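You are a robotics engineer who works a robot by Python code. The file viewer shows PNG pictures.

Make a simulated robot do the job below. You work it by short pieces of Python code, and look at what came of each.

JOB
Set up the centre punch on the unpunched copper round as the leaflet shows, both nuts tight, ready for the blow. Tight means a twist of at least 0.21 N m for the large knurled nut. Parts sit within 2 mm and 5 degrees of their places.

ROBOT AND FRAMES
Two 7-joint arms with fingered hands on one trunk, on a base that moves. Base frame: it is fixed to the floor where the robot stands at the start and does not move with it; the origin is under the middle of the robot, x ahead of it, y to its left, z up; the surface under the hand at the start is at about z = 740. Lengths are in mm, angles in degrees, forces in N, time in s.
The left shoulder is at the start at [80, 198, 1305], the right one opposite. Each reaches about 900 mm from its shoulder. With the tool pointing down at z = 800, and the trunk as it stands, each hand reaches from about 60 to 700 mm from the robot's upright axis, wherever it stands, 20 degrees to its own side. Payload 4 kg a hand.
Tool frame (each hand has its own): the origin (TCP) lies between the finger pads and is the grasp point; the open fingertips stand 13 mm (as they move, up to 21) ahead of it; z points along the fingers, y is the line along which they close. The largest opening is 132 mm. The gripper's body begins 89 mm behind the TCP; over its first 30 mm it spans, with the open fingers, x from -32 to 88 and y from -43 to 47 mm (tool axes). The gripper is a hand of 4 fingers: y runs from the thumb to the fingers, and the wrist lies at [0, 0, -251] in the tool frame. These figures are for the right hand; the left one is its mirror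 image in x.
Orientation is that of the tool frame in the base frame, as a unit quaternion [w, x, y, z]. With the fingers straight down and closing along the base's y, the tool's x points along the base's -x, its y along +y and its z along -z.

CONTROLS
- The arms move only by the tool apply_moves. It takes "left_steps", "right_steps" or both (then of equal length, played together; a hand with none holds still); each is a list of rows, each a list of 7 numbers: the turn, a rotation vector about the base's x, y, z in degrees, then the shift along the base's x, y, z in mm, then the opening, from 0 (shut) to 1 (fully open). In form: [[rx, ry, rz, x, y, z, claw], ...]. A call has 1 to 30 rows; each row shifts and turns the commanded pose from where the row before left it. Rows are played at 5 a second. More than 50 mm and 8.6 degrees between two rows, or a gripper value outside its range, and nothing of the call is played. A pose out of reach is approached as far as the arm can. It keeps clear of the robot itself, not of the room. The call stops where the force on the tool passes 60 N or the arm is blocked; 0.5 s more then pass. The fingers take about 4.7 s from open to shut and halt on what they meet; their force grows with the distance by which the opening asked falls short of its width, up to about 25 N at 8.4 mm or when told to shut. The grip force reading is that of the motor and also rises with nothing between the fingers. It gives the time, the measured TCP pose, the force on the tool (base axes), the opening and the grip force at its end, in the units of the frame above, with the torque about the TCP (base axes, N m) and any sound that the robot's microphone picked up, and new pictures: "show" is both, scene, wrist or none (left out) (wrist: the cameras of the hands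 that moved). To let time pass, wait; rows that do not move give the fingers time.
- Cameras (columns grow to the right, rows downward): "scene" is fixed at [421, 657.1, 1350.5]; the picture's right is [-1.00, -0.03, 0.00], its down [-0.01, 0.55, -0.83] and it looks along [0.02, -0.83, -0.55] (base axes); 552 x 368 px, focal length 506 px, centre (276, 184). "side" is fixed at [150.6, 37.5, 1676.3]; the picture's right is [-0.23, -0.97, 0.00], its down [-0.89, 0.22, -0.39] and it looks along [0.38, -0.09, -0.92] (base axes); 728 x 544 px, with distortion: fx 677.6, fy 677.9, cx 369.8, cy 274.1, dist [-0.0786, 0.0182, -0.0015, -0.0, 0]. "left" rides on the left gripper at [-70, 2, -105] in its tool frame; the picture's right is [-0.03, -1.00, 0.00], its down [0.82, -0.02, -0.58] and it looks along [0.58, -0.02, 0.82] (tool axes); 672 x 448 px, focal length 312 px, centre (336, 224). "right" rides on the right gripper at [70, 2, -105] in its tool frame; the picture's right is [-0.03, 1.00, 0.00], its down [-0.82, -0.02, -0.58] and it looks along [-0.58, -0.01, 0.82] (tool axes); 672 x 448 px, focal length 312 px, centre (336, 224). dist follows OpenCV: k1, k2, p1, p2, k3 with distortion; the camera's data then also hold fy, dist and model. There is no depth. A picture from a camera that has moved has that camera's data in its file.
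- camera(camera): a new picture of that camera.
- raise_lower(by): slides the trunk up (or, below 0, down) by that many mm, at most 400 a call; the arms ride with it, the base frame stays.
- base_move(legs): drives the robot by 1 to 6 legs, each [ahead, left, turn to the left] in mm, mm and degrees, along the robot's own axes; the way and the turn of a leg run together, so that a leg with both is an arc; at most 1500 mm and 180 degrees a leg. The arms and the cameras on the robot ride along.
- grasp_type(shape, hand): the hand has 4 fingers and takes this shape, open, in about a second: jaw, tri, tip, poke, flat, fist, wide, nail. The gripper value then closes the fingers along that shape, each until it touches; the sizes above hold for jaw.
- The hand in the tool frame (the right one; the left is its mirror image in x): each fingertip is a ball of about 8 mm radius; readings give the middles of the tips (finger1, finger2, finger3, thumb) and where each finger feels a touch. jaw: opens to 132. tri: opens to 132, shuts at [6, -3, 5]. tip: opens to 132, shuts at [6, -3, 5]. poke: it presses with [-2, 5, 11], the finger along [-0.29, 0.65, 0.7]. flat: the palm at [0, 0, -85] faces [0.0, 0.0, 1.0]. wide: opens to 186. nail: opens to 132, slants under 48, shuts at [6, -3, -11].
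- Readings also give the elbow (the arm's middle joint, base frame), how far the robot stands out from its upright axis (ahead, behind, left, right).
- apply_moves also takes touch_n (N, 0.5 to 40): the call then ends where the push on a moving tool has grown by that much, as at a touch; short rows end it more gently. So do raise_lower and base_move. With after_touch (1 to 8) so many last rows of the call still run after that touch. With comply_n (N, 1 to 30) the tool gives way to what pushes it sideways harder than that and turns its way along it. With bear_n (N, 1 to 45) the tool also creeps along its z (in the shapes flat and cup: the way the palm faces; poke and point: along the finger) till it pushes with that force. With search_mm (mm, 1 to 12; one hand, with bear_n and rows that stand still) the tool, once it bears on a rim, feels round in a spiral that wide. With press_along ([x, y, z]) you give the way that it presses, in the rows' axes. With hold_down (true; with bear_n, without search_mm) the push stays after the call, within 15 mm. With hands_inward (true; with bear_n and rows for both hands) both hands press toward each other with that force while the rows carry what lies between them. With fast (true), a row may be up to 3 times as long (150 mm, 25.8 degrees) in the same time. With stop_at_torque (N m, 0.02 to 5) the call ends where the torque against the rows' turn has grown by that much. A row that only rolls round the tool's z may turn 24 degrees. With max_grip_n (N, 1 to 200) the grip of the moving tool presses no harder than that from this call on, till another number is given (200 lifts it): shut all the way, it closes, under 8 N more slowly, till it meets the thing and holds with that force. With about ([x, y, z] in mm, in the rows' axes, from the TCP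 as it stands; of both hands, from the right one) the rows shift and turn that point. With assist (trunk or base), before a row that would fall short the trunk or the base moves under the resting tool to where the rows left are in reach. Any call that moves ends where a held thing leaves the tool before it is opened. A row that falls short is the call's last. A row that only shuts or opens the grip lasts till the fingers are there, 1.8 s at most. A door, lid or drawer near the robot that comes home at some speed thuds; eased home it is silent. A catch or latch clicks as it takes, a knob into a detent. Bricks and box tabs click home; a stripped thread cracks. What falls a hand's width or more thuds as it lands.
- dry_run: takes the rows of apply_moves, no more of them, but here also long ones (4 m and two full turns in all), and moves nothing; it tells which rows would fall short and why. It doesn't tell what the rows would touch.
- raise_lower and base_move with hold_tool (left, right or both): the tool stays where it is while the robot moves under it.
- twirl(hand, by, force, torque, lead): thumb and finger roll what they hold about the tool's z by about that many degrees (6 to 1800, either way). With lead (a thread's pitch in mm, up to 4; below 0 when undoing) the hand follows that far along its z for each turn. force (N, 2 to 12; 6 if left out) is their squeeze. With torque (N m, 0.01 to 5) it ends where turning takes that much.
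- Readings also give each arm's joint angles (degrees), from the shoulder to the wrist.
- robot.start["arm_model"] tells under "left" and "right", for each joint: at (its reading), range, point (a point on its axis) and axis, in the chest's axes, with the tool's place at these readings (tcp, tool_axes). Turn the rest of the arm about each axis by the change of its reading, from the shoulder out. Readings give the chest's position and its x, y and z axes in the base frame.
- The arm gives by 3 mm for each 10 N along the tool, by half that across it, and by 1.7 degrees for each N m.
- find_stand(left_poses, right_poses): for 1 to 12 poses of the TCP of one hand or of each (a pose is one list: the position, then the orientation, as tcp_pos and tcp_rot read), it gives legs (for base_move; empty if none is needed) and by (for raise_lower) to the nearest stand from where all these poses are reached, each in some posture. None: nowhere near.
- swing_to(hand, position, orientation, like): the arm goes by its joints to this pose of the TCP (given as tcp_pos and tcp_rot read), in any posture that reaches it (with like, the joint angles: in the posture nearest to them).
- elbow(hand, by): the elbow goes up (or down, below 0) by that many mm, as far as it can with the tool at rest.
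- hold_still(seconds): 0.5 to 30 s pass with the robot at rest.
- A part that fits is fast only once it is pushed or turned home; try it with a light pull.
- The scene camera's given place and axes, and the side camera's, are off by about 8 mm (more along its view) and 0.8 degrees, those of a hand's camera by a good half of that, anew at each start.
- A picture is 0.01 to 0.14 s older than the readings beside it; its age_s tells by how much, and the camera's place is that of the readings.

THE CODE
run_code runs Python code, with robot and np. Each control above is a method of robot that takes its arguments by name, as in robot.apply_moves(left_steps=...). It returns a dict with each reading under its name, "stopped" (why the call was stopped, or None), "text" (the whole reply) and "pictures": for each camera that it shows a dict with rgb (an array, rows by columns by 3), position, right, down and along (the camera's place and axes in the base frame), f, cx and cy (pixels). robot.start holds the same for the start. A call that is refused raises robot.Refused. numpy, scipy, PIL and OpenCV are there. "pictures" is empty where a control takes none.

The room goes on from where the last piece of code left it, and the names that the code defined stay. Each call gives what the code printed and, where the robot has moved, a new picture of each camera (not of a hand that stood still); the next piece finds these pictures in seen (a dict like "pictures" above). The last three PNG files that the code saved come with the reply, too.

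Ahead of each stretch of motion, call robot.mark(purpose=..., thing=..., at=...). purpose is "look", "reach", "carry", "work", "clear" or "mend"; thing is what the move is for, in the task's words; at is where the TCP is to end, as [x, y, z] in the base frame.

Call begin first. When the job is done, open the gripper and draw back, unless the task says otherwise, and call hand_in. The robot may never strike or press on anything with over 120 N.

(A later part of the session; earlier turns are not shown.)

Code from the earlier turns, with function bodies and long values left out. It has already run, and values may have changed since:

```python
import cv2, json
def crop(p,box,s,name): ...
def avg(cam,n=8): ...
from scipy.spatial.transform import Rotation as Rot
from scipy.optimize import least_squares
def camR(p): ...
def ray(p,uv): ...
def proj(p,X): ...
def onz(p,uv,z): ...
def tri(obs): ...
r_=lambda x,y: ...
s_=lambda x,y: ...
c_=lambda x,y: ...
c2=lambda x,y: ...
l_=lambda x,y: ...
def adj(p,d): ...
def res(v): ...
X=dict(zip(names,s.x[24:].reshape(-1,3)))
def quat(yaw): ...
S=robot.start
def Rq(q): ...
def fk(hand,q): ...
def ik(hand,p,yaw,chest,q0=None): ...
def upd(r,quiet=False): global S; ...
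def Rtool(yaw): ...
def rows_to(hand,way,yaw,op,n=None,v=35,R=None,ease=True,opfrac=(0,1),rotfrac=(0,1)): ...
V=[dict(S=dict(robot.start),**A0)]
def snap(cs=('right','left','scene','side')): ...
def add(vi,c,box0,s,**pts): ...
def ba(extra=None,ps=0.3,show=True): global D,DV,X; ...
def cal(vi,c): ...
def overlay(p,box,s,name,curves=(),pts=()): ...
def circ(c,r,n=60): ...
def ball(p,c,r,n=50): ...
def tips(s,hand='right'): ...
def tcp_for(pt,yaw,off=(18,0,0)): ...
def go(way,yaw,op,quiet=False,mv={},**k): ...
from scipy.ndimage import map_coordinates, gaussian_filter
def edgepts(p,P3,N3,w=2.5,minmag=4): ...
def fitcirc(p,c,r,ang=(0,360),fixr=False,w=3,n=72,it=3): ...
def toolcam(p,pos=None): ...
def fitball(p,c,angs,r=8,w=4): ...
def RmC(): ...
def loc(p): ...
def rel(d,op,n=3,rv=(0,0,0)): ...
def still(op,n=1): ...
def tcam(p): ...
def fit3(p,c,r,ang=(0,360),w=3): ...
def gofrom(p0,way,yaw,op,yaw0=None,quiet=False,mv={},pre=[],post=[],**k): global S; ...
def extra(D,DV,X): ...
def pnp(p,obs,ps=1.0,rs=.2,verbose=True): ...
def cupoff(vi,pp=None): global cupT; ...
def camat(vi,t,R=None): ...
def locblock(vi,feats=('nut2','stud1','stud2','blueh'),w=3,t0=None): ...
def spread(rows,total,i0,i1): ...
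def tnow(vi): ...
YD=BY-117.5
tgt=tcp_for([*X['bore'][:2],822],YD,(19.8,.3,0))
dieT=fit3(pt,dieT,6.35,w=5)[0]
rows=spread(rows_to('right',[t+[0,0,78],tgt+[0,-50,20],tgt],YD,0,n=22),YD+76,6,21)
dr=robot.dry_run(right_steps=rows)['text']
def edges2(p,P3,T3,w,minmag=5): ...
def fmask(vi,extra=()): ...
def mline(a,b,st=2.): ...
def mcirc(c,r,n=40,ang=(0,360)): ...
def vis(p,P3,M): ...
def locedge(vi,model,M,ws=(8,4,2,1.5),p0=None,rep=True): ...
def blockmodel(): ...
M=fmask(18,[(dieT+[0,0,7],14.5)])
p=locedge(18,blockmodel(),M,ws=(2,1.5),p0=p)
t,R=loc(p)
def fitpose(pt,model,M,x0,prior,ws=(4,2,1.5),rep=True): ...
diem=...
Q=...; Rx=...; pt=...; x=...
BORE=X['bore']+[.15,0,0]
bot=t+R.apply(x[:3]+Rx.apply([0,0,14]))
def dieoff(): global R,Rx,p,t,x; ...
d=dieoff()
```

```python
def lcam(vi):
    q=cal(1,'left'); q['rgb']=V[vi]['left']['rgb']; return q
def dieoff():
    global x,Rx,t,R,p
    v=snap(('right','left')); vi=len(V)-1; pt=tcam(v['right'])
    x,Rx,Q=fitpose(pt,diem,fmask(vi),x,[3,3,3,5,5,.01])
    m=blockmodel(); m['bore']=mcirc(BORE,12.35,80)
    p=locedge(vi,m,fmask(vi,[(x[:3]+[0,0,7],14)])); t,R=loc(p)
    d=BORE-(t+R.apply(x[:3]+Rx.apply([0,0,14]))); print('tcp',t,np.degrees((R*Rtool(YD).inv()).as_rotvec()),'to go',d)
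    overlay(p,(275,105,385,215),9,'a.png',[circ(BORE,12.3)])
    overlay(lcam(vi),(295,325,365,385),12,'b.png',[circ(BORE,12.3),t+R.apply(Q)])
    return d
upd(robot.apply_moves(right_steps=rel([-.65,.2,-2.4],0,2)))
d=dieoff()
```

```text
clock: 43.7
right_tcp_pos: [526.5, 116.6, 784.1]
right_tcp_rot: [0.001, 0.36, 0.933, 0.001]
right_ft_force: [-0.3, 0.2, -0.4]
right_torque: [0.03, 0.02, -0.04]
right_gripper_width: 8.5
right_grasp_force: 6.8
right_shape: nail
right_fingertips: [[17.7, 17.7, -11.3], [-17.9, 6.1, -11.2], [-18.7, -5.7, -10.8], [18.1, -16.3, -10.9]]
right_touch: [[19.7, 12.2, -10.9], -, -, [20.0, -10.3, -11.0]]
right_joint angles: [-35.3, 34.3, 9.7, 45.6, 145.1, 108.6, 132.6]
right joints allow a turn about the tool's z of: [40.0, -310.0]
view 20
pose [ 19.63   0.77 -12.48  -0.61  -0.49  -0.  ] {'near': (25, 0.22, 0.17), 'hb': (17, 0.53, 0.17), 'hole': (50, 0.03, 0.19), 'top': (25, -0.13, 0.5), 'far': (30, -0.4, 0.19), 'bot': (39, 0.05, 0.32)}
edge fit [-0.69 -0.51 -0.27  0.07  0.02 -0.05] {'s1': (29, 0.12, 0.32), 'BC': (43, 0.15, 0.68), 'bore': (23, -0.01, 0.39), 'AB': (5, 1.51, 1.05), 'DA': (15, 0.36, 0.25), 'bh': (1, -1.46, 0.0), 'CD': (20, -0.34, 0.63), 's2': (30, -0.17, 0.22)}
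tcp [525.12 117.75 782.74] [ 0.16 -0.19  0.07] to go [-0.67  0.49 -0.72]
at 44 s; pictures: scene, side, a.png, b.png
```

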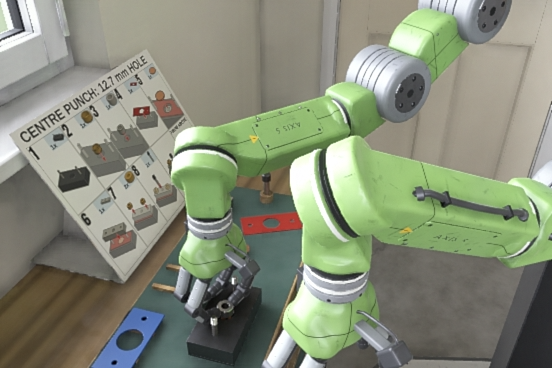

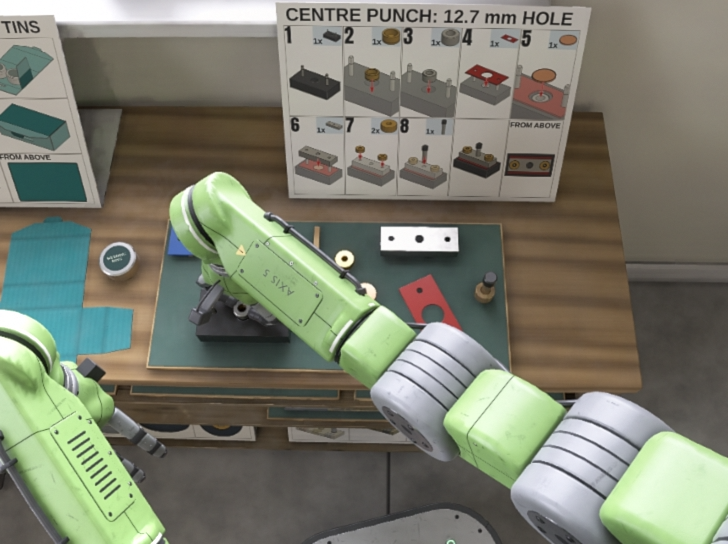

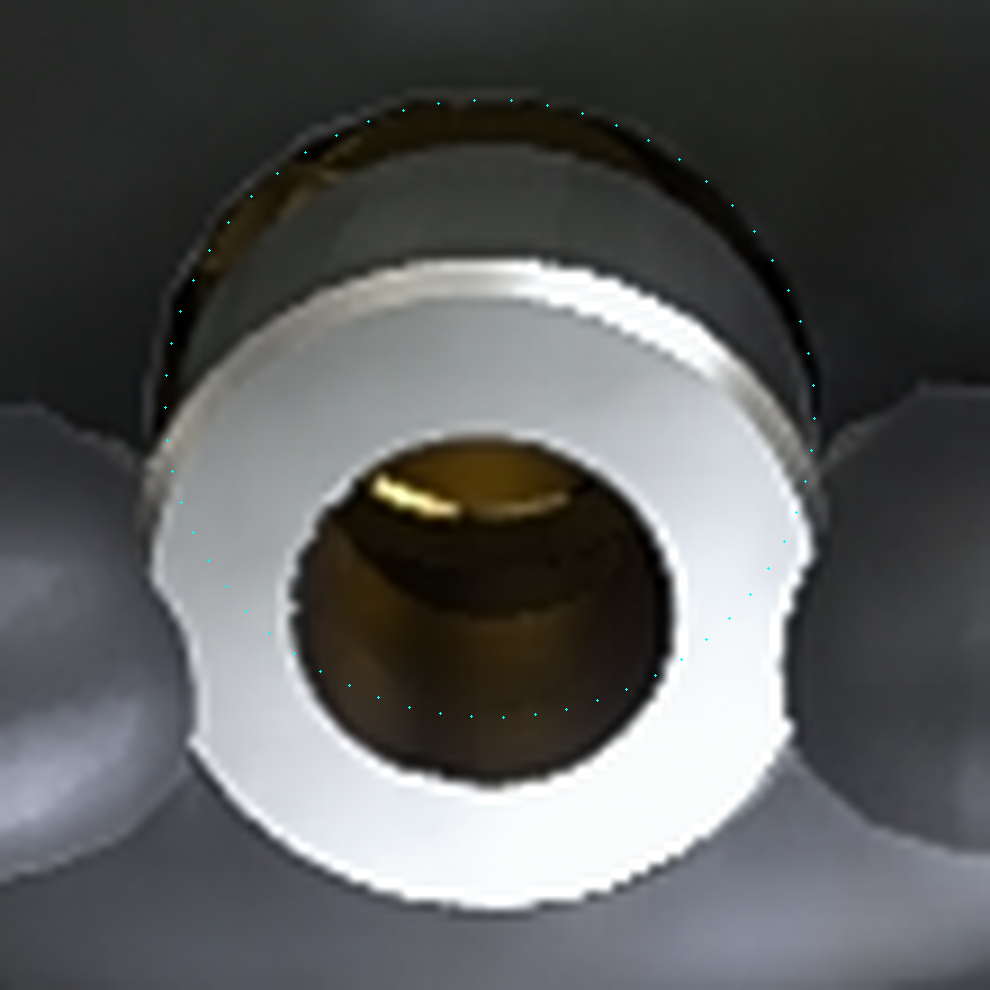

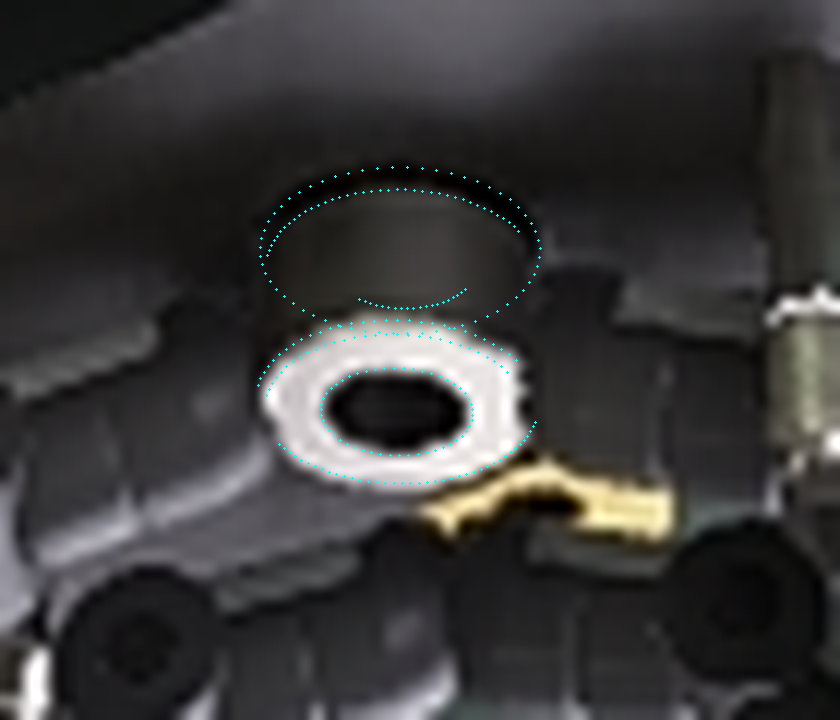

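```python
upd(robot.apply_moves(right_steps=[[0,0,0,-.6,.45,-.2,0],[0,0,0,0,0,-.5,0],[0,0,0,0,0,-.6,0]]))
d=dieoff()
```

```text
clock: 44.6
right_tcp_pos: [526.1, 117.7, 780.3]
right_tcp_rot: [0.002, 0.36, 0.933, 0.001]
right_ft_force: [0.9, 0.2, -0.5]
right_torque: [0.0, 0.04, 0.01]
right_gripper_width: 8.5
right_grasp_force: 7.1
right_shape: nail
right_fingertips: [[17.7, 17.7, -11.3], [-17.9, 6.1, -11.2], [-18.7, -5.7, -10.8], [18.1, -16.3, -10.9]]
right_touch: [[19.9, 13.6, -10.8], -, -, [19.4, -11.2, -11.0]]
right_joint angles: [-35.4, 34.4, 9.5, 45.6, 145.3, 108.1, 133.0]
right joints allow a turn about the tool's z of: [40.0, -310.0]
view 21
pose [ 19.51   0.8  -12.47  -0.52   0.03   0.  ] {'near': (25, 0.2, 0.17), 'hb': (20, 0.36, 0.12), 'hole': (50, 0.05, 0.22), 'top': (24, -0.15, 0.21), 'far': (30, -0.34, 0.21), 'bot': (39, 0.15, 0.48)}
edge fit [-0.98  0.77  0.1   0.18  0.08 -0.07] {'s1': (17, 0.1, 0.39), 'BC': (31, 0.11, 0.84), 'AB': (4, -1.08, 0.62), 'DA': (14, 0.03, 0.18), 'CD': (20, -0.19, 0.69), 's2': (30, -0.25, 0.16)}
tcp [523.98 118.38 780.71] [ 0.25 -0.07  0.16] to go [ 0.49 -0.13  1.27]
at 45 s; pictures: scene, side, a.png, b.png
```

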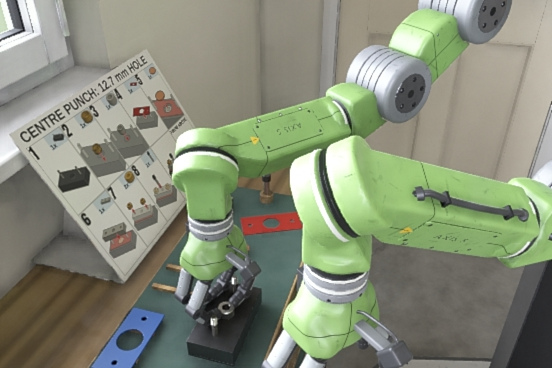

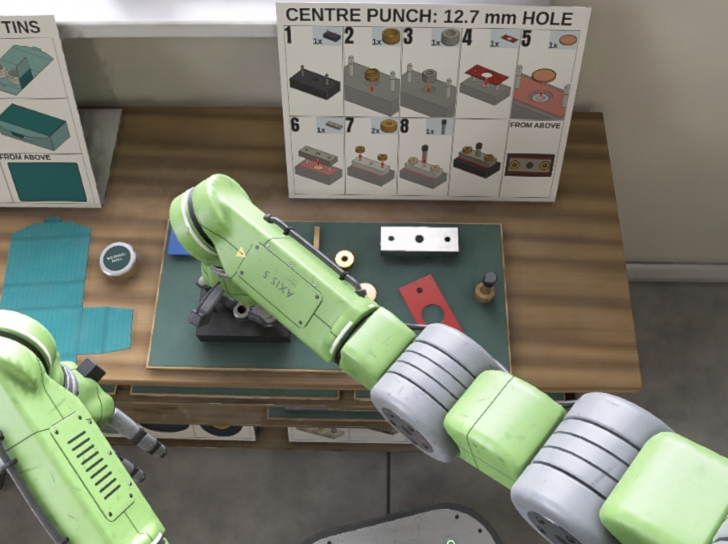

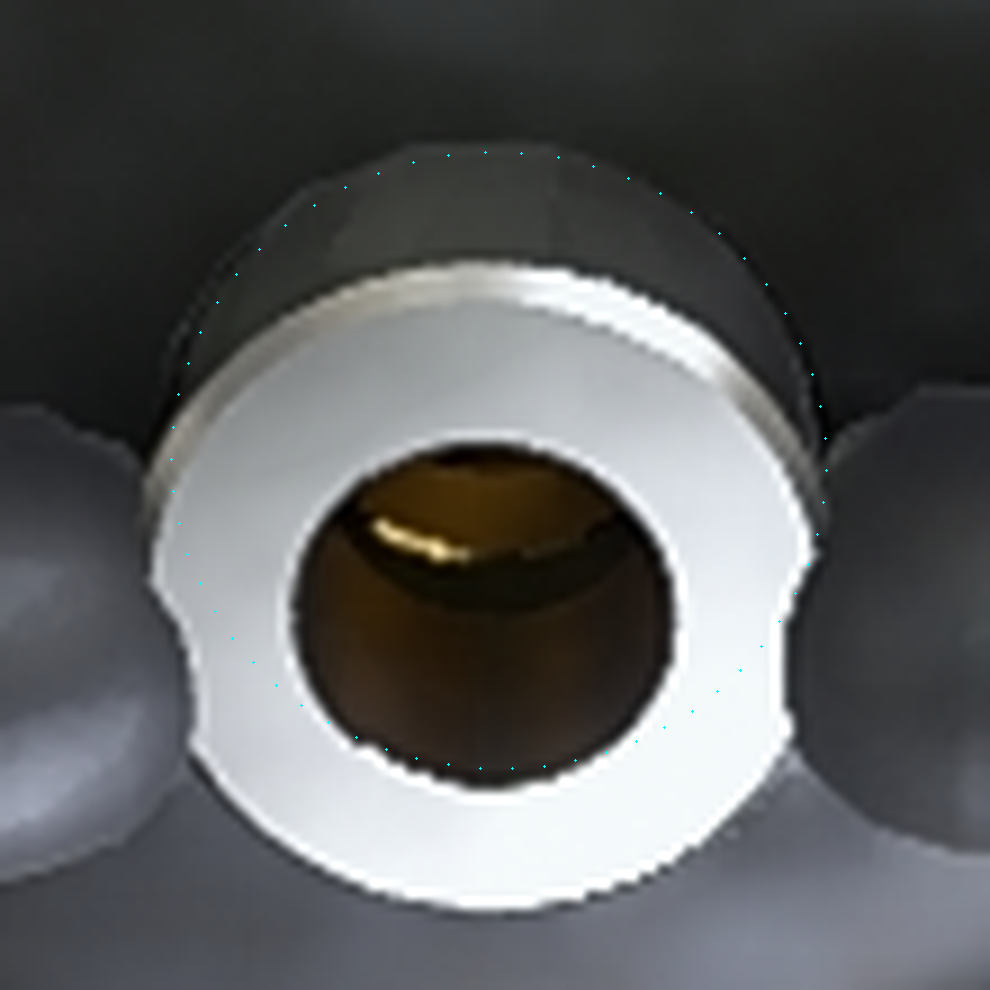

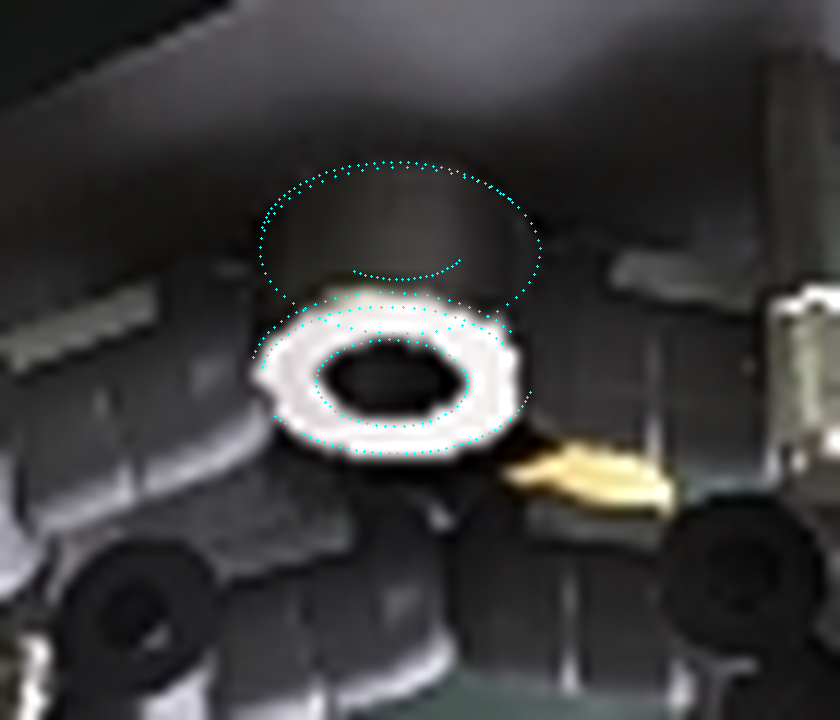

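```python
upd(robot.apply_moves(right_steps=[[0,0,0,.4,-.1,-.9,0],[0,0,0,0,0,-1.0,0]]+still(0,2)))
d=dieoff()
```

```text
clock: 45.5
right_tcp_pos: [525.4, 117.8, 780.5]
right_tcp_rot: [0.001, 0.36, 0.933, 0.001]
right_ft_force: [0.0, 0.4, -1.1]
right_mean force: [0.31, -0.11, -0.81]
right_torque: [-0.02, 0.02, 0.0]
right_gripper_width: 8.5
right_grasp_force: 6.9
right_shape: nail
right_fingertips: [[17.7, 17.7, -11.3], [-17.9, 6.1, -11.2], [-18.7, -5.7, -10.8], [18.1, -16.3, -10.9]]
right_touch: [[19.9, 13.0, -10.6], -, -, [19.8, -10.7, -11.5]]
right_joint angles: [-35.3, 34.5, 9.3, 45.3, 145.5, 107.8, 133.1]
right joints allow a turn about the tool's z of: [40.0, -310.0]
view 22
pose [ 19.48   0.76 -12.14  -0.33  -1.12  -0.  ] {'near': (25, 0.29, 0.17), 'hb': (20, 0.12, 0.11), 'hole': (50, 0.09, 0.21), 'top': (23, -0.11, 0.24), 'far': (30, -0.5, 0.19), 'bot': (40, 0.06, 0.57)}
edge fit [ 0.01  0.4   0.17  0.16  0.01 -0.03] {'s1': (18, 0.01, 0.36), 'BC': (43, 1.16, 0.76), 'AB': (5, 1.03, 0.97), 'DA': (14, 0.23, 0.22), 'CD': (21, -0.17, 0.64), 's2': (30, -0.25, 0.16)}
tcp [524.44 118.19 779.42] [ 0.22 -0.13  0.1 ] to go [-0.16  0.31  2.91]
at 46 s; pictures: scene, side, a.png, b.png
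```

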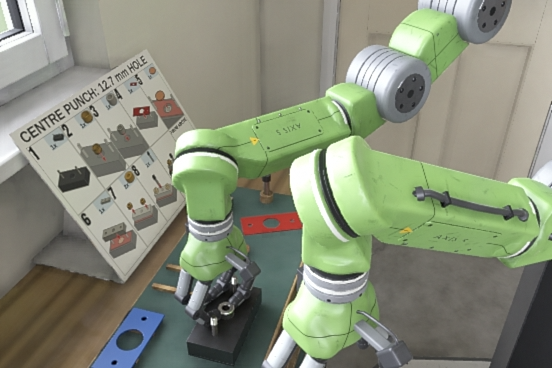

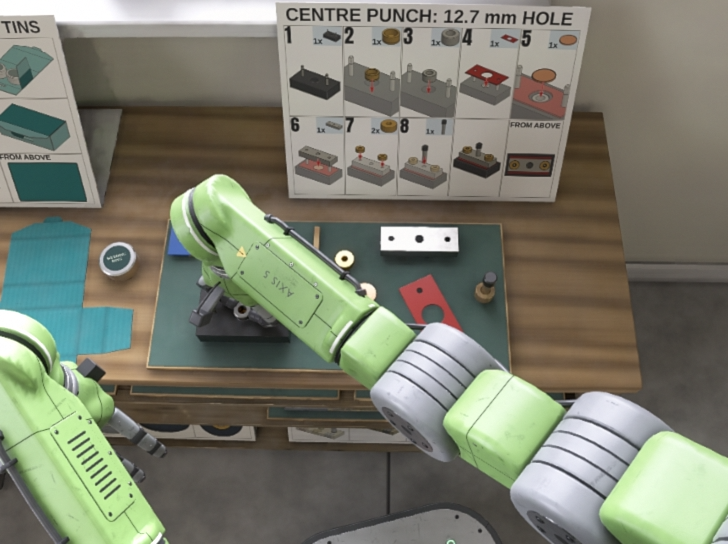

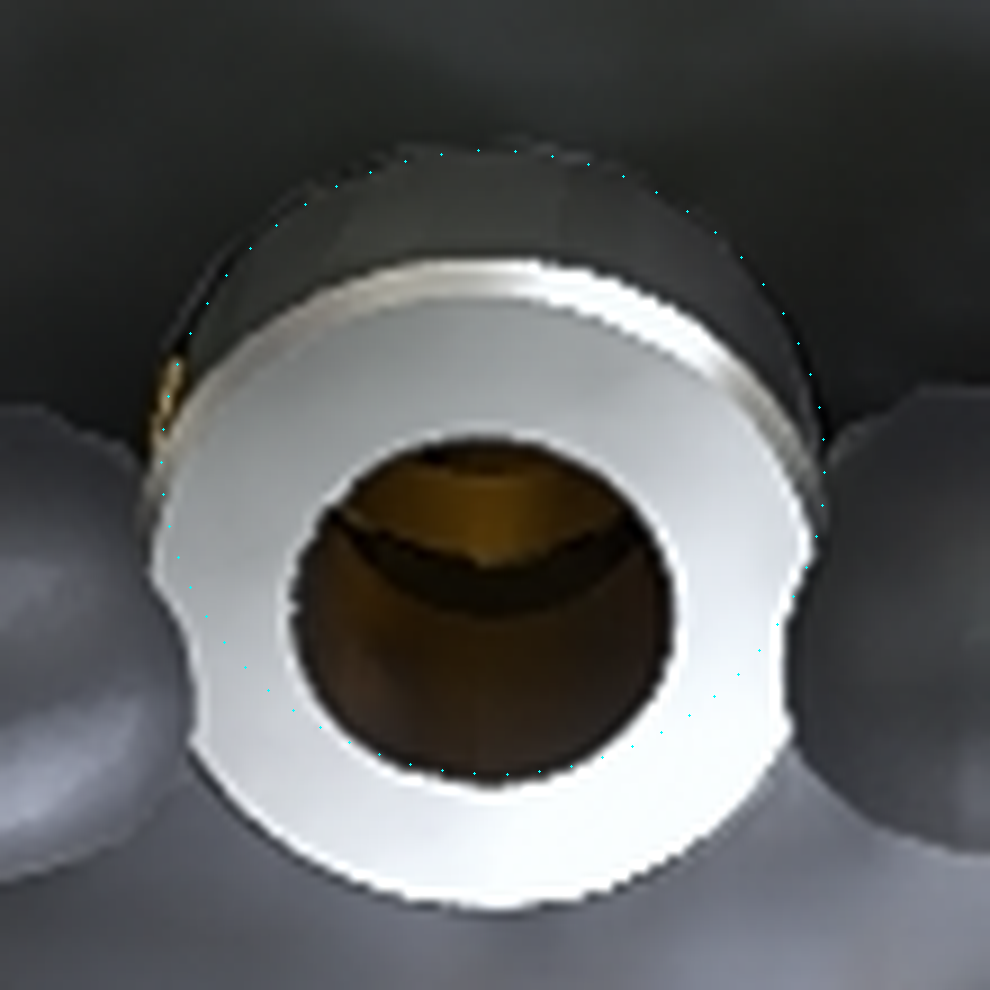

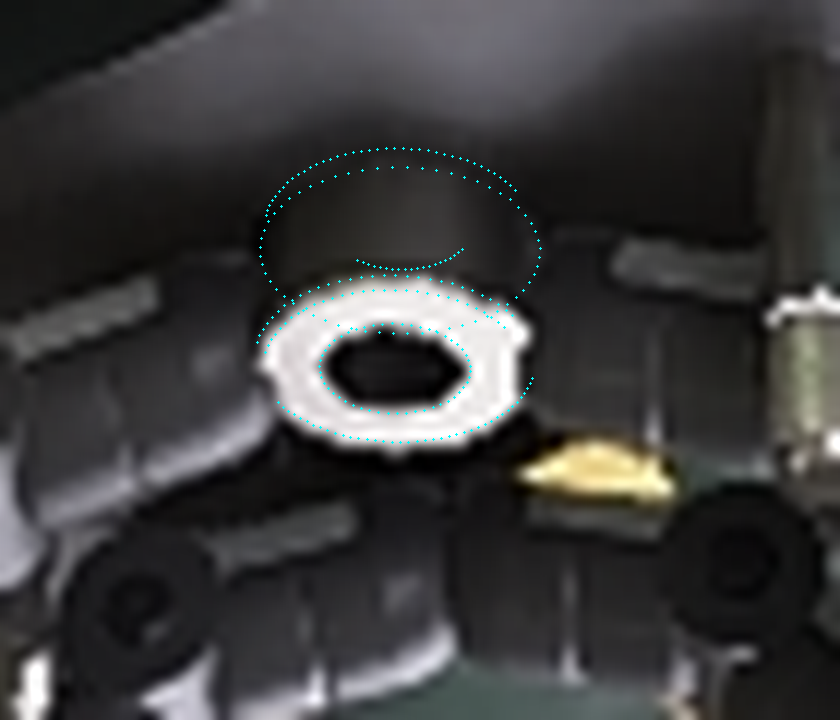

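```python
robot.mark(purpose='clear',thing='steel die',at=t.tolist())
upd(robot.apply_moves(right_steps=still(32,1)))
v=snap(('right','left')); vi=len(V)-1
m=blockmodel(); del m['bore']; p=locedge(vi,m,fmask(vi)); t,R=loc(p); print(t)
print(fitcirc(p,BORE,6.45),BORE)
crop(p,(275,105,385,215),9,'a.png'); crop(lcam(vi),(295,325,365,385),12,'b.png')
p0=cal(0,'right'); print(fitcirc(p0,X['redc'],16.5),fitcirc(p0,X['redh1'],4.5),fitcirc(p0,X['redh2'],4.5))
print([np.linalg.norm(X[a]-X[b]) for a,b in(('redA','redB'),('redC','redD'),('redB','redC'),('redA','redD'),('redh1','redh2'),('stud1','stud2'),('barh1','barh2'))])
```

```text
clock: 47.0
right_tcp_pos: [525.4, 117.8, 780.7]
right_tcp_rot: [0.001, 0.36, 0.933, 0.001]
right_ft_force: [0.2, 1.1, 0.0]
right_mean force: [-0.08, -0.22, -0.25]
right_torque: [0.0, -0.01, 0.03]
right_gripper_width: 32.5
right_grasp_force: 0.1
right_shape: nail
right_fingertips: [[18.6, 25.2, -11.0], [-18.0, 24.2, -11.2], [-19.0, -24.4, -11.5], [18.0, -24.5, -10.4]]
right_joint angles: [-35.3, 34.5, 9.3, 45.4, 145.5, 107.8, 133.1]
right joints allow a turn about the tool's z of: [40.0, -310.0]
view 23
edge fit [ 0.38 -0.12  0.86  0.1  -0.05  0.29] {'BC': (42, 0.03, 0.45), 'AB': (5, -0.84, 0.92), 'DA': (29, 0.05, 0.16), 'CD': (16, -0.08, 0.73), 's2': (19, -0.04, 0.13)}
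[524.69 118.38 778.91]
(array([510.5 , 131.9 , 780.49]), np.float64(6.35), np.float64(0.02), 72) [510.58 131.99 780.49]
(array([ 453.75, -131.2 ,  752.23]), np.float64(16.65), np.float64(0.08), 72) (array([ 412.65, -139.97,  752.28]), np.float64(4.36), np.float64(0.07), 72) (array([ 494.77, -122.56,  752.19]), np.float64(4.4), np.float64(0.09), 72)
[np.float64(53.541454089095566), np.float64(53.80116174376122), np.float64(115.67186516980973), np.float64(115.25771737816872), np.float64(83.87820288616447), np.float64(83.57964837034038), np.float64(83.9586310093716)]
at 47 s; pictures: scene, right, side, a.png, b.png
```

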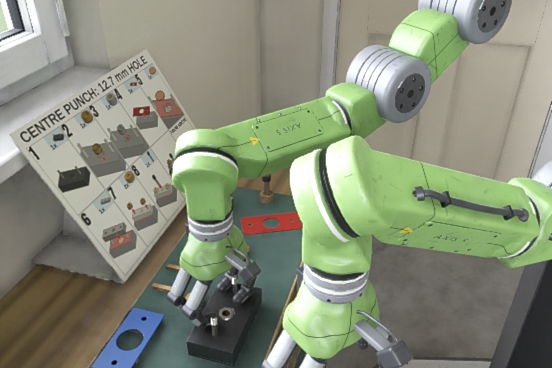

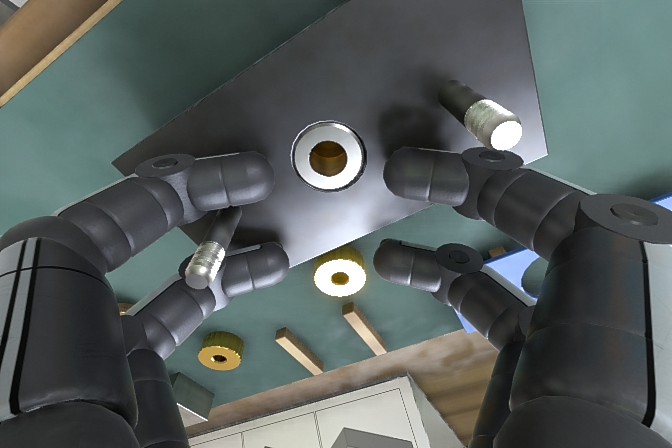

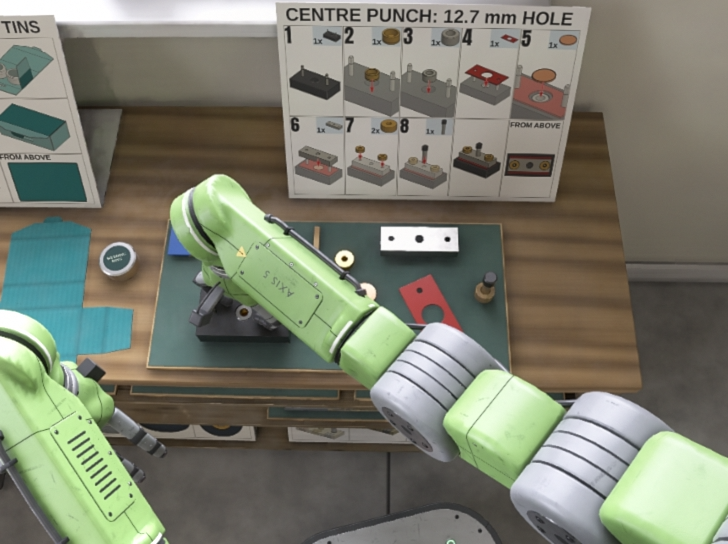

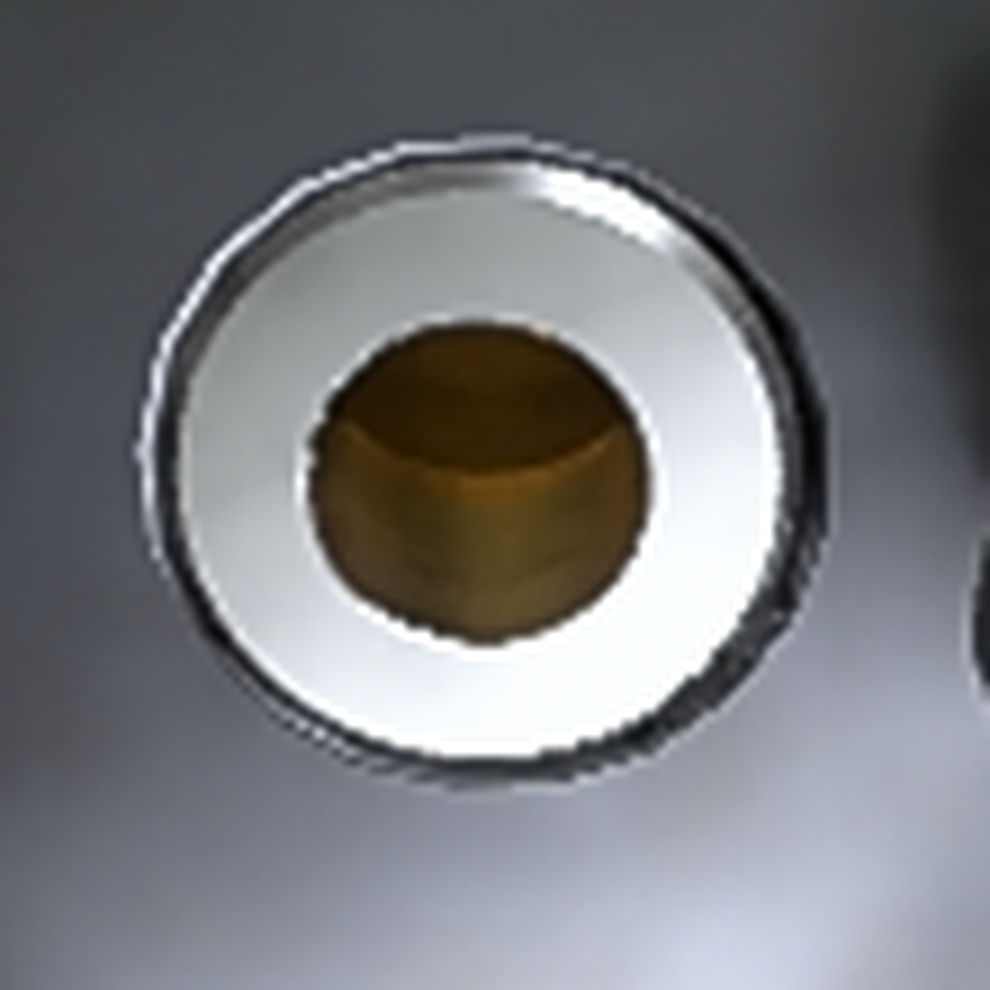

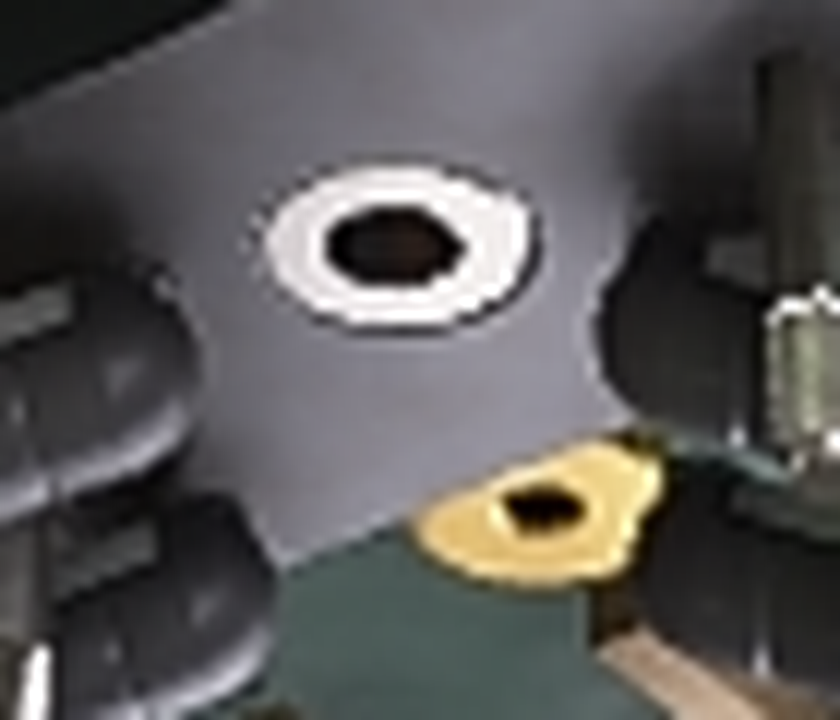

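```python
M=fmask(18,[(np.array([19.6,.8,-5]),14.5)])
p18=cal(18,'right'); p18=pnp(p18,[(X['baseB'],(168,126.3)),(X['baseD'],(497,121)),(X['baseA'],(262.5,234)),(X['stud2'],(446.5,94.3)),(X['blueh'],(459,255))],verbose=False)
p18=locedge(18,blockmodel(),M,ws=(2,1.5),p0=p18,rep=False); t18,R18=loc(p18)
for nm,a,b in(('mid',(600,205.5),(997,970)),('dist',(464.5,155),(832,724)),('dist-',(193,163.5),(232,775))):
    Xw,e=tri([(p18,a),(lcam(18),(250+b[0]/7,290+b[1]/7))]); print(nm,R18.inv().apply(Xw-t18),e)
def onx(pt,uv,x0):
    o,d=ray(pt,uv); return o+d*(x0-o[0])/d[0]
pt=tcam(V[0]['right'])
for nm,uvs in dict(o19=[(600,205.5),(655,221),(464.5,155)],o34=[(627,212),(487,157)],o62=[(628,213),(519,153)],o132=[(617,213),(570,150)]).items():
    for x0 in(27,28,29): print(nm,x0,[onx(pt,u,x0)[1:] for u in uvs])
PY=np.degrees(np.arctan2(*(X['redh2']-X['redh1'])[[1,0]])); print(PY,Rtool(PY).inv().apply(X['punch']-X['redc']))
```

```text
mid [ 27.17  55.84 -46.03] [[-0.4, -0.2], [0.1, 0.1]]
dist [ 25.92  39.39 -16.34] [[0.3, 0.1], [-0.1, -0.1]]
dist- [ 26.17 -37.68 -16.94] [[-1.5, 0.2], [0.4, -0.2]]
o19 27 [array([ 56.1 , -45.87]), array([ 62.18, -51.65]), array([ 38.26, -18.73])]
o19 28 [array([ 54.59, -47.4 ]), array([ 60.5 , -53.02]), array([ 37.27, -21.05])]
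o19 29 [array([ 53.09, -48.94]), array([ 58.82, -54.39]), array([ 36.28, -23.37])]
o34 27 [array([ 59.49, -48.44]), array([ 43.65, -20.51])]
o34 28 [array([ 57.89, -49.91]), array([ 42.5 , -22.78])]
o34 29 [array([ 56.29, -51.37]), array([ 41.36, -25.05])]
o62 27 [array([ 59.42, -48.8 ]), array([ 53.1 , -18.52])]
o62 28 [array([ 57.82, -50.25]), array([ 51.68, -20.85])]
o62 29 [array([ 56.22, -51.7 ]), array([ 50.26, -23.17])]
o132 27 [array([ 57.4 , -48.69]), array([ 67.44, -17.56])]
o132 28 [array([ 55.86, -50.14]), array([ 65.61, -19.91])]
o132 29 [array([ 54.32, -51.6 ]), array([ 63.77, -22.27])]
12.132934256998489 [  4.03 -82.93 -62.49]
at 47 s; pictures: none, as the robot has not moved
```

```python
tgt=tcp_for([*X['redc'][:2],785],PY,(-1.5,0,0))
S['right_tcp_pos']=list(t)
rows=spread(rows_to('right',[t+[0,0,62],tgt+[15,60,55],tgt],PY,53,n=18),PY-YD,5,16)
for r_0 in rows[:4]: r_0[6]=32/132
print(np.cumsum(np.array(rows),0)[:,2:6]+[YD,*t])
robot.mark(purpose='reach',thing='red plate',at=tgt.tolist())
dr=robot.dry_run(right_steps=rows)['text']; print(dr)
if dr.startswith('every'):
    upd(robot.apply_moves(right_steps=rows+still(53,1)))
    v=snap(); vi=len(V)-1; p=cal(vi,'right')
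    overlay(p,(0,0,672,448),2,'a.png',[circ(X['redc'],16.7),circ(X['redh1'],4.5),circ(X['redh2'],4.5)],[X[k] for k in ['redA','redB','redC','redD','punch','cu','nut1','barc']])
```

```text
[[ -42.12  524.69  118.38  781.84]
 [ -42.12  524.69  118.38  790.17]
 [ -42.12  524.69  118.38  803.24]
 [ -42.12  524.52  117.83  820.31]
 [ -42.12  521.17  106.89  836.65]
 [ -40.11  514.61   85.52  840.75]
 [ -36.09  507.21   61.39  840.63]
 [ -30.06  499.42   35.97  840.51]
 [ -24.04  491.42    9.9   840.39]
 [ -18.01  483.43  -16.17  840.26]
 [ -11.98  475.66  -41.58  839.78]
 [  -5.95  468.72  -65.22  834.66]
 [   0.08  463.13  -85.42  824.81]
 [   6.1   459.02 -101.28  812.55]
 [  10.12  455.92 -113.7   801.17]
 [  12.13  453.55 -123.17  792.49]
 [  12.13  452.04 -129.22  786.95]
 [  12.13  451.51 -131.34  785.  ]]
every row is in reach
right fingertips at the last pose, as now bent (base frame): [[429.0, -112.0, 798.0], [465.0, -105.0, 798.0], [475.0, -152.0, 798.0], [440.0, -160.0, 797.0]]
clock: 50.8
right_tcp_pos: [451.8, -132.6, 786.7]
right_tcp_rot: [0.001, -0.108, 0.994, 0.003]
right_ft_force: [-0.4, -0.9, 0.0]
right_torque: [-0.04, -0.03, -0.02]
right_gripper_width: 52.1
right_grasp_force: 0.0
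right_shape: nail
right_fingertips: [[18.8, 34.8, -6.7], [-17.8, 34.3, -8.6], [-17.6, -34.3, -7.5], [17.9, -33.8, -6.8]]
right_joint angles: [-9.6, -13.8, 41.6, 73.2, 135.9, 125.8, 43.0]
right joints allow a turn about the tool's z of: [130.0, -220.0]
view 24
at 51 s; pictures: scene, right, side, a.png
```

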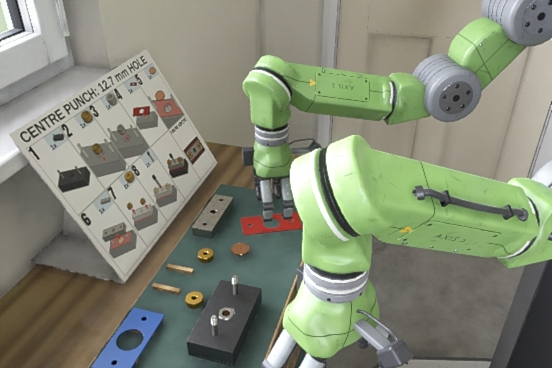

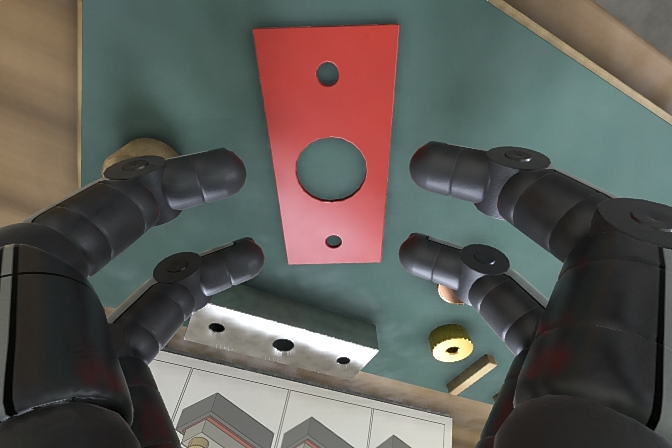

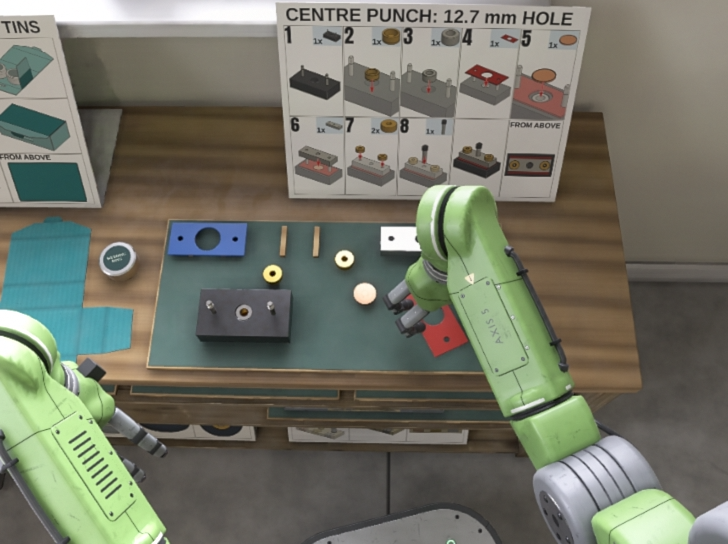

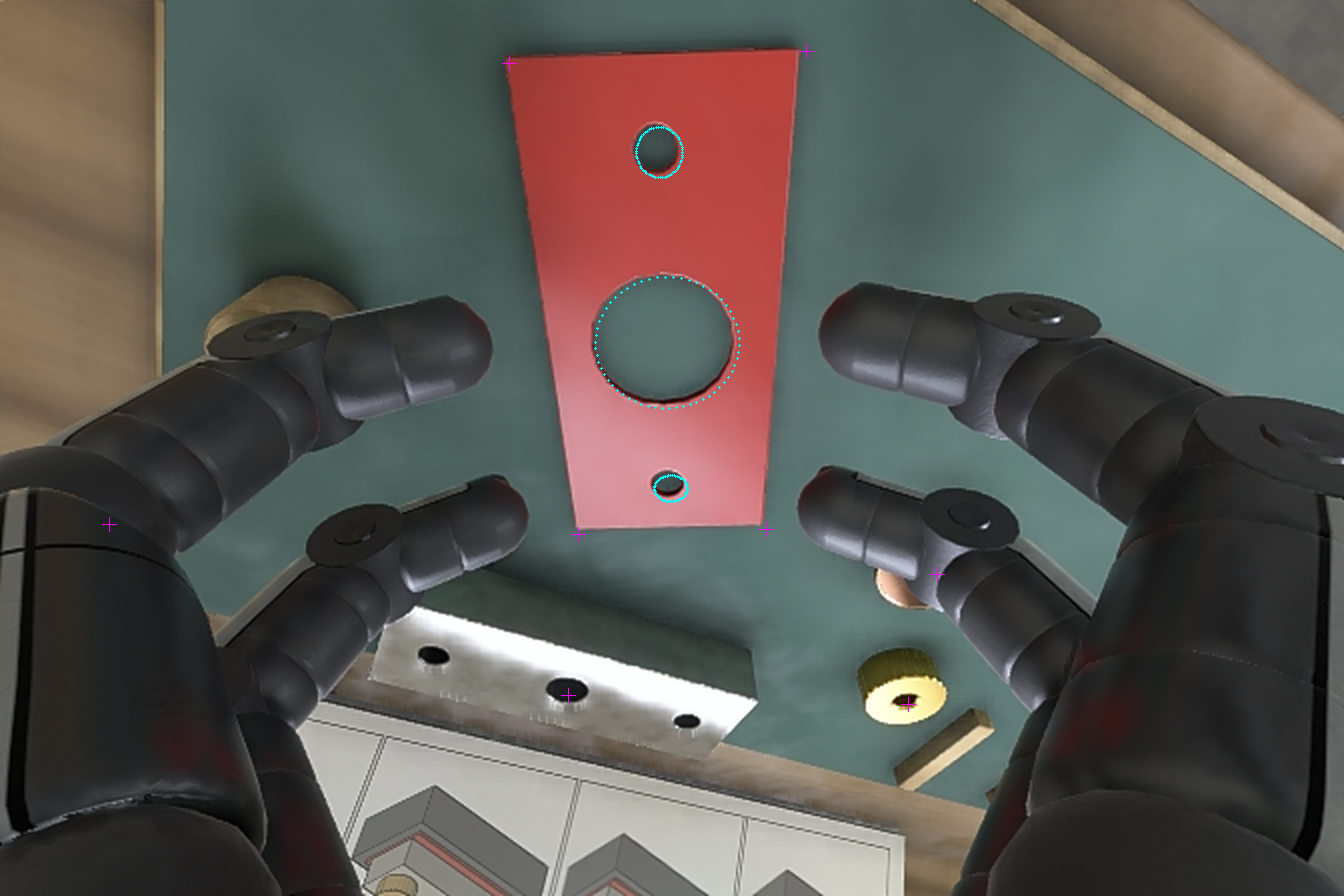

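```python
def rectm(L,W,rc,rh=4.5,s=42):
    return dict(e1=mline([L/2,-W/2,0],[L/2,W/2,0]),e2=mline([L/2,W/2,0],[-L/2,W/2,0]),e3=mline([-L/2,W/2,0],[-L/2,-W/2,0]),e4=mline([-L/2,-W/2,0],[L/2,-W/2,0]),c=mcirc([0,0,0],rc,60),h1=mcirc([s,0,0],rh,30),h2=mcirc([-s,0,0],rh,30))
pt=tcam(V[24]['right'])
c=onz(pt,(331.5,168),33.5)
redm=rectm(116,53,16.7)
x,Rx,Q=fitpose(pt,redm,fmask(24),[*c,0,0,0],[3,3,3,.2,.2,3],ws=(6,3,1.5))
for cc,r_0 in(([0,0,0],16.7),([42,0,0],4.5),([-42,0,0],4.5)): print(fitcirc(pt,x[:3]+Rx.apply(cc),r_0,w=1.5))
overlay(pt,(215,10,445,290),5,'a.png',[Q])
for sx in(1,-1):
    for sy in(1,-1): print(fitball(pt,np.array([18.5*sx,34.5*sy,-7.3]),(95,215) if sy>0 else (-25,85)))
crop(pt,(225,225,435,290),7,'b.png')
```

```text
pose [-2.48  0.26 34.33  0.07  0.87  0.47] {'e1': (13, -0.81, 0.34), 'c': (60, -0.17, 0.31), 'e3': (25, 0.02, 0.16), 'e2': (57, 0.23, 0.29), 'h2': (30, 0.03, 0.08), 'h1': (30, -0.36, 0.25), 'e4': (57, 0.09, 0.19)}
(array([-2.3 ,  0.21, 34.33]), np.float64(16.57), np.float64(0.08), 72)
(array([39.42,  0.63, 33.7 ]), np.float64(4.38), np.float64(0.05), 72)
(array([-44.45,  -0.12,  34.96]), np.float64(4.49), np.float64(0.02), 72)
(array([18.48, 34.67, -7.35]), np.float64(7.794903311258669), np.float64(0.044184095951110613))
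(array([ 18.53, -34.33,  -7.2 ]), np.float64(7.647878564307114), np.float64(0.04892122716075065))
(array([-18.6 ,  34.33,  -7.38]), np.float64(8.348546453949567), np.float64(0.05664732677682238))
(array([-18.68, -34.48,  -7.48]), np.float64(8.37963716939629), np.float64(0.06145034845741648))
at 51 s; pictures: a.png, b.png
```

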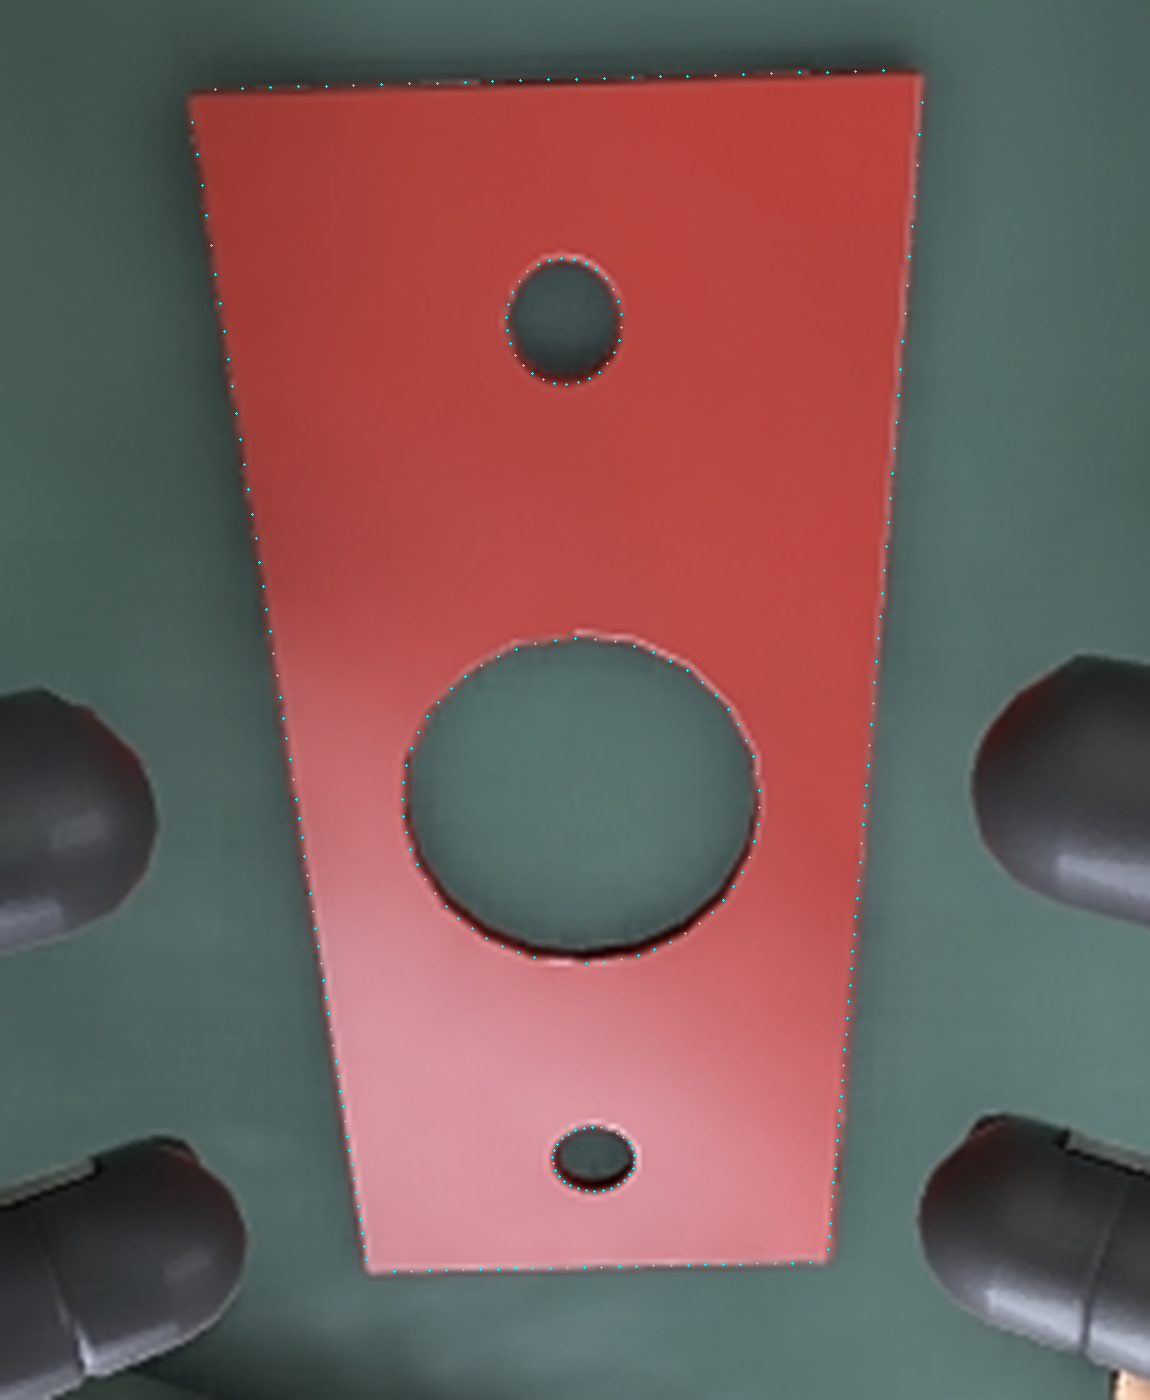

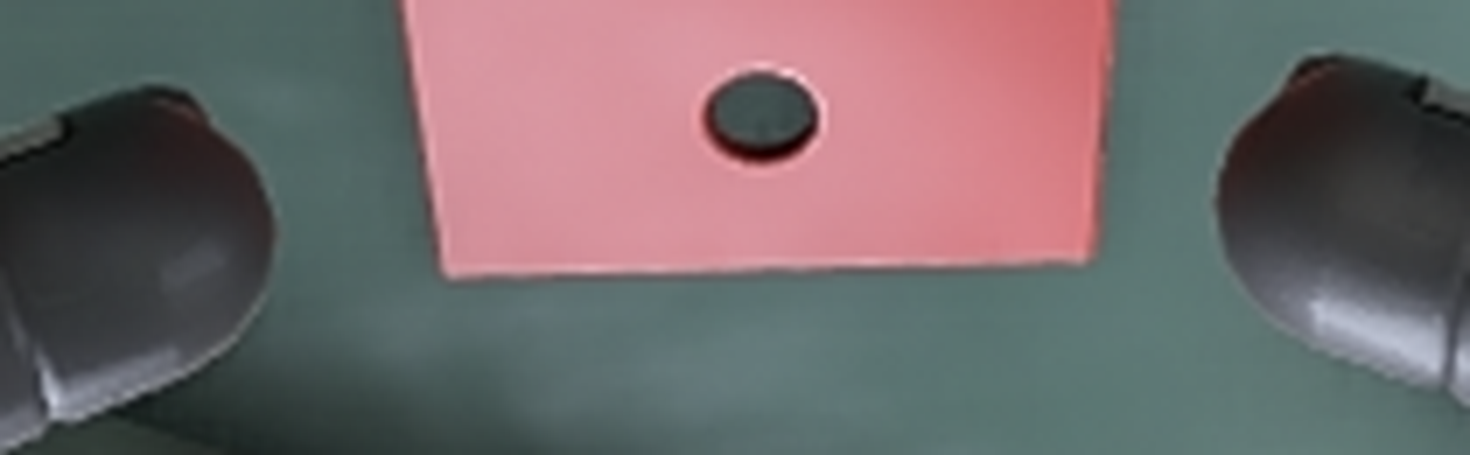

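```python
R=Rq(S['right_tcp_rot']); d=R.apply([0,.25,33.2]); print(d)
rv=R.apply([0,.3,.45])
robot.mark(purpose='reach',thing='red plate',at=(np.array(S['right_tcp_pos'])+d).tolist())
upd(robot.apply_moves(right_steps=rel(d,49.8,5,rv=rv)+still(49.8,1)))
v=snap(('right',)); pt=tcam(v['right']); redm=rectm(115.6,53.1,16.6,4.45)
x,Rx,Q=fitpose(pt,redm,fmask(25),[-2.4,0,1,0,0,0],[3,3,3,.5,.5,3],ws=(8,4,2,1.5))
overlay(pt,(175,10,485,330),4,'a.png',[Q])
crop(pt,(225,225,435,290),7,'b.png')
```

```text
[ -0.01   0.45 -33.2 ]
clock: 52.1
right_tcp_pos: [451.6, -133.3, 754.7]
right_tcp_rot: [-0.002, -0.103, 0.995, 0.001]
right_ft_force: [-0.5, 0.2, 0.2]
right_torque: [-0.01, -0.01, -0.03]
right_gripper_width: 49.9
right_grasp_force: 0.0
right_shape: nail
right_fingertips: [[17.8, 31.8, -9.2], [-18.1, 32.8, -9.7], [-18.0, -31.6, -9.6], [18.1, -33.2, -8.7]]
right_joint angles: [-9.8, -11.2, 36.0, 71.1, 140.2, 118.4, 48.0]
right joints allow a turn about the tool's z of: [120.0, -230.0]
view 25
pose [-1.93 -0.11  1.    0.27  0.22 -0.  ] {'e1': (23, -0.14, 0.74), 'c': (60, 0.26, 0.4), 'e3': (25, 0.09, 0.15), 'e2': (43, 0.05, 0.35), 'h2': (30, 0.21, 0.17), 'h1': (30, -0.02, 0.21), 'e4': (44, -0.01, 0.17)}
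at 52 s; pictures: scene, right, side, a.png, b.png
```

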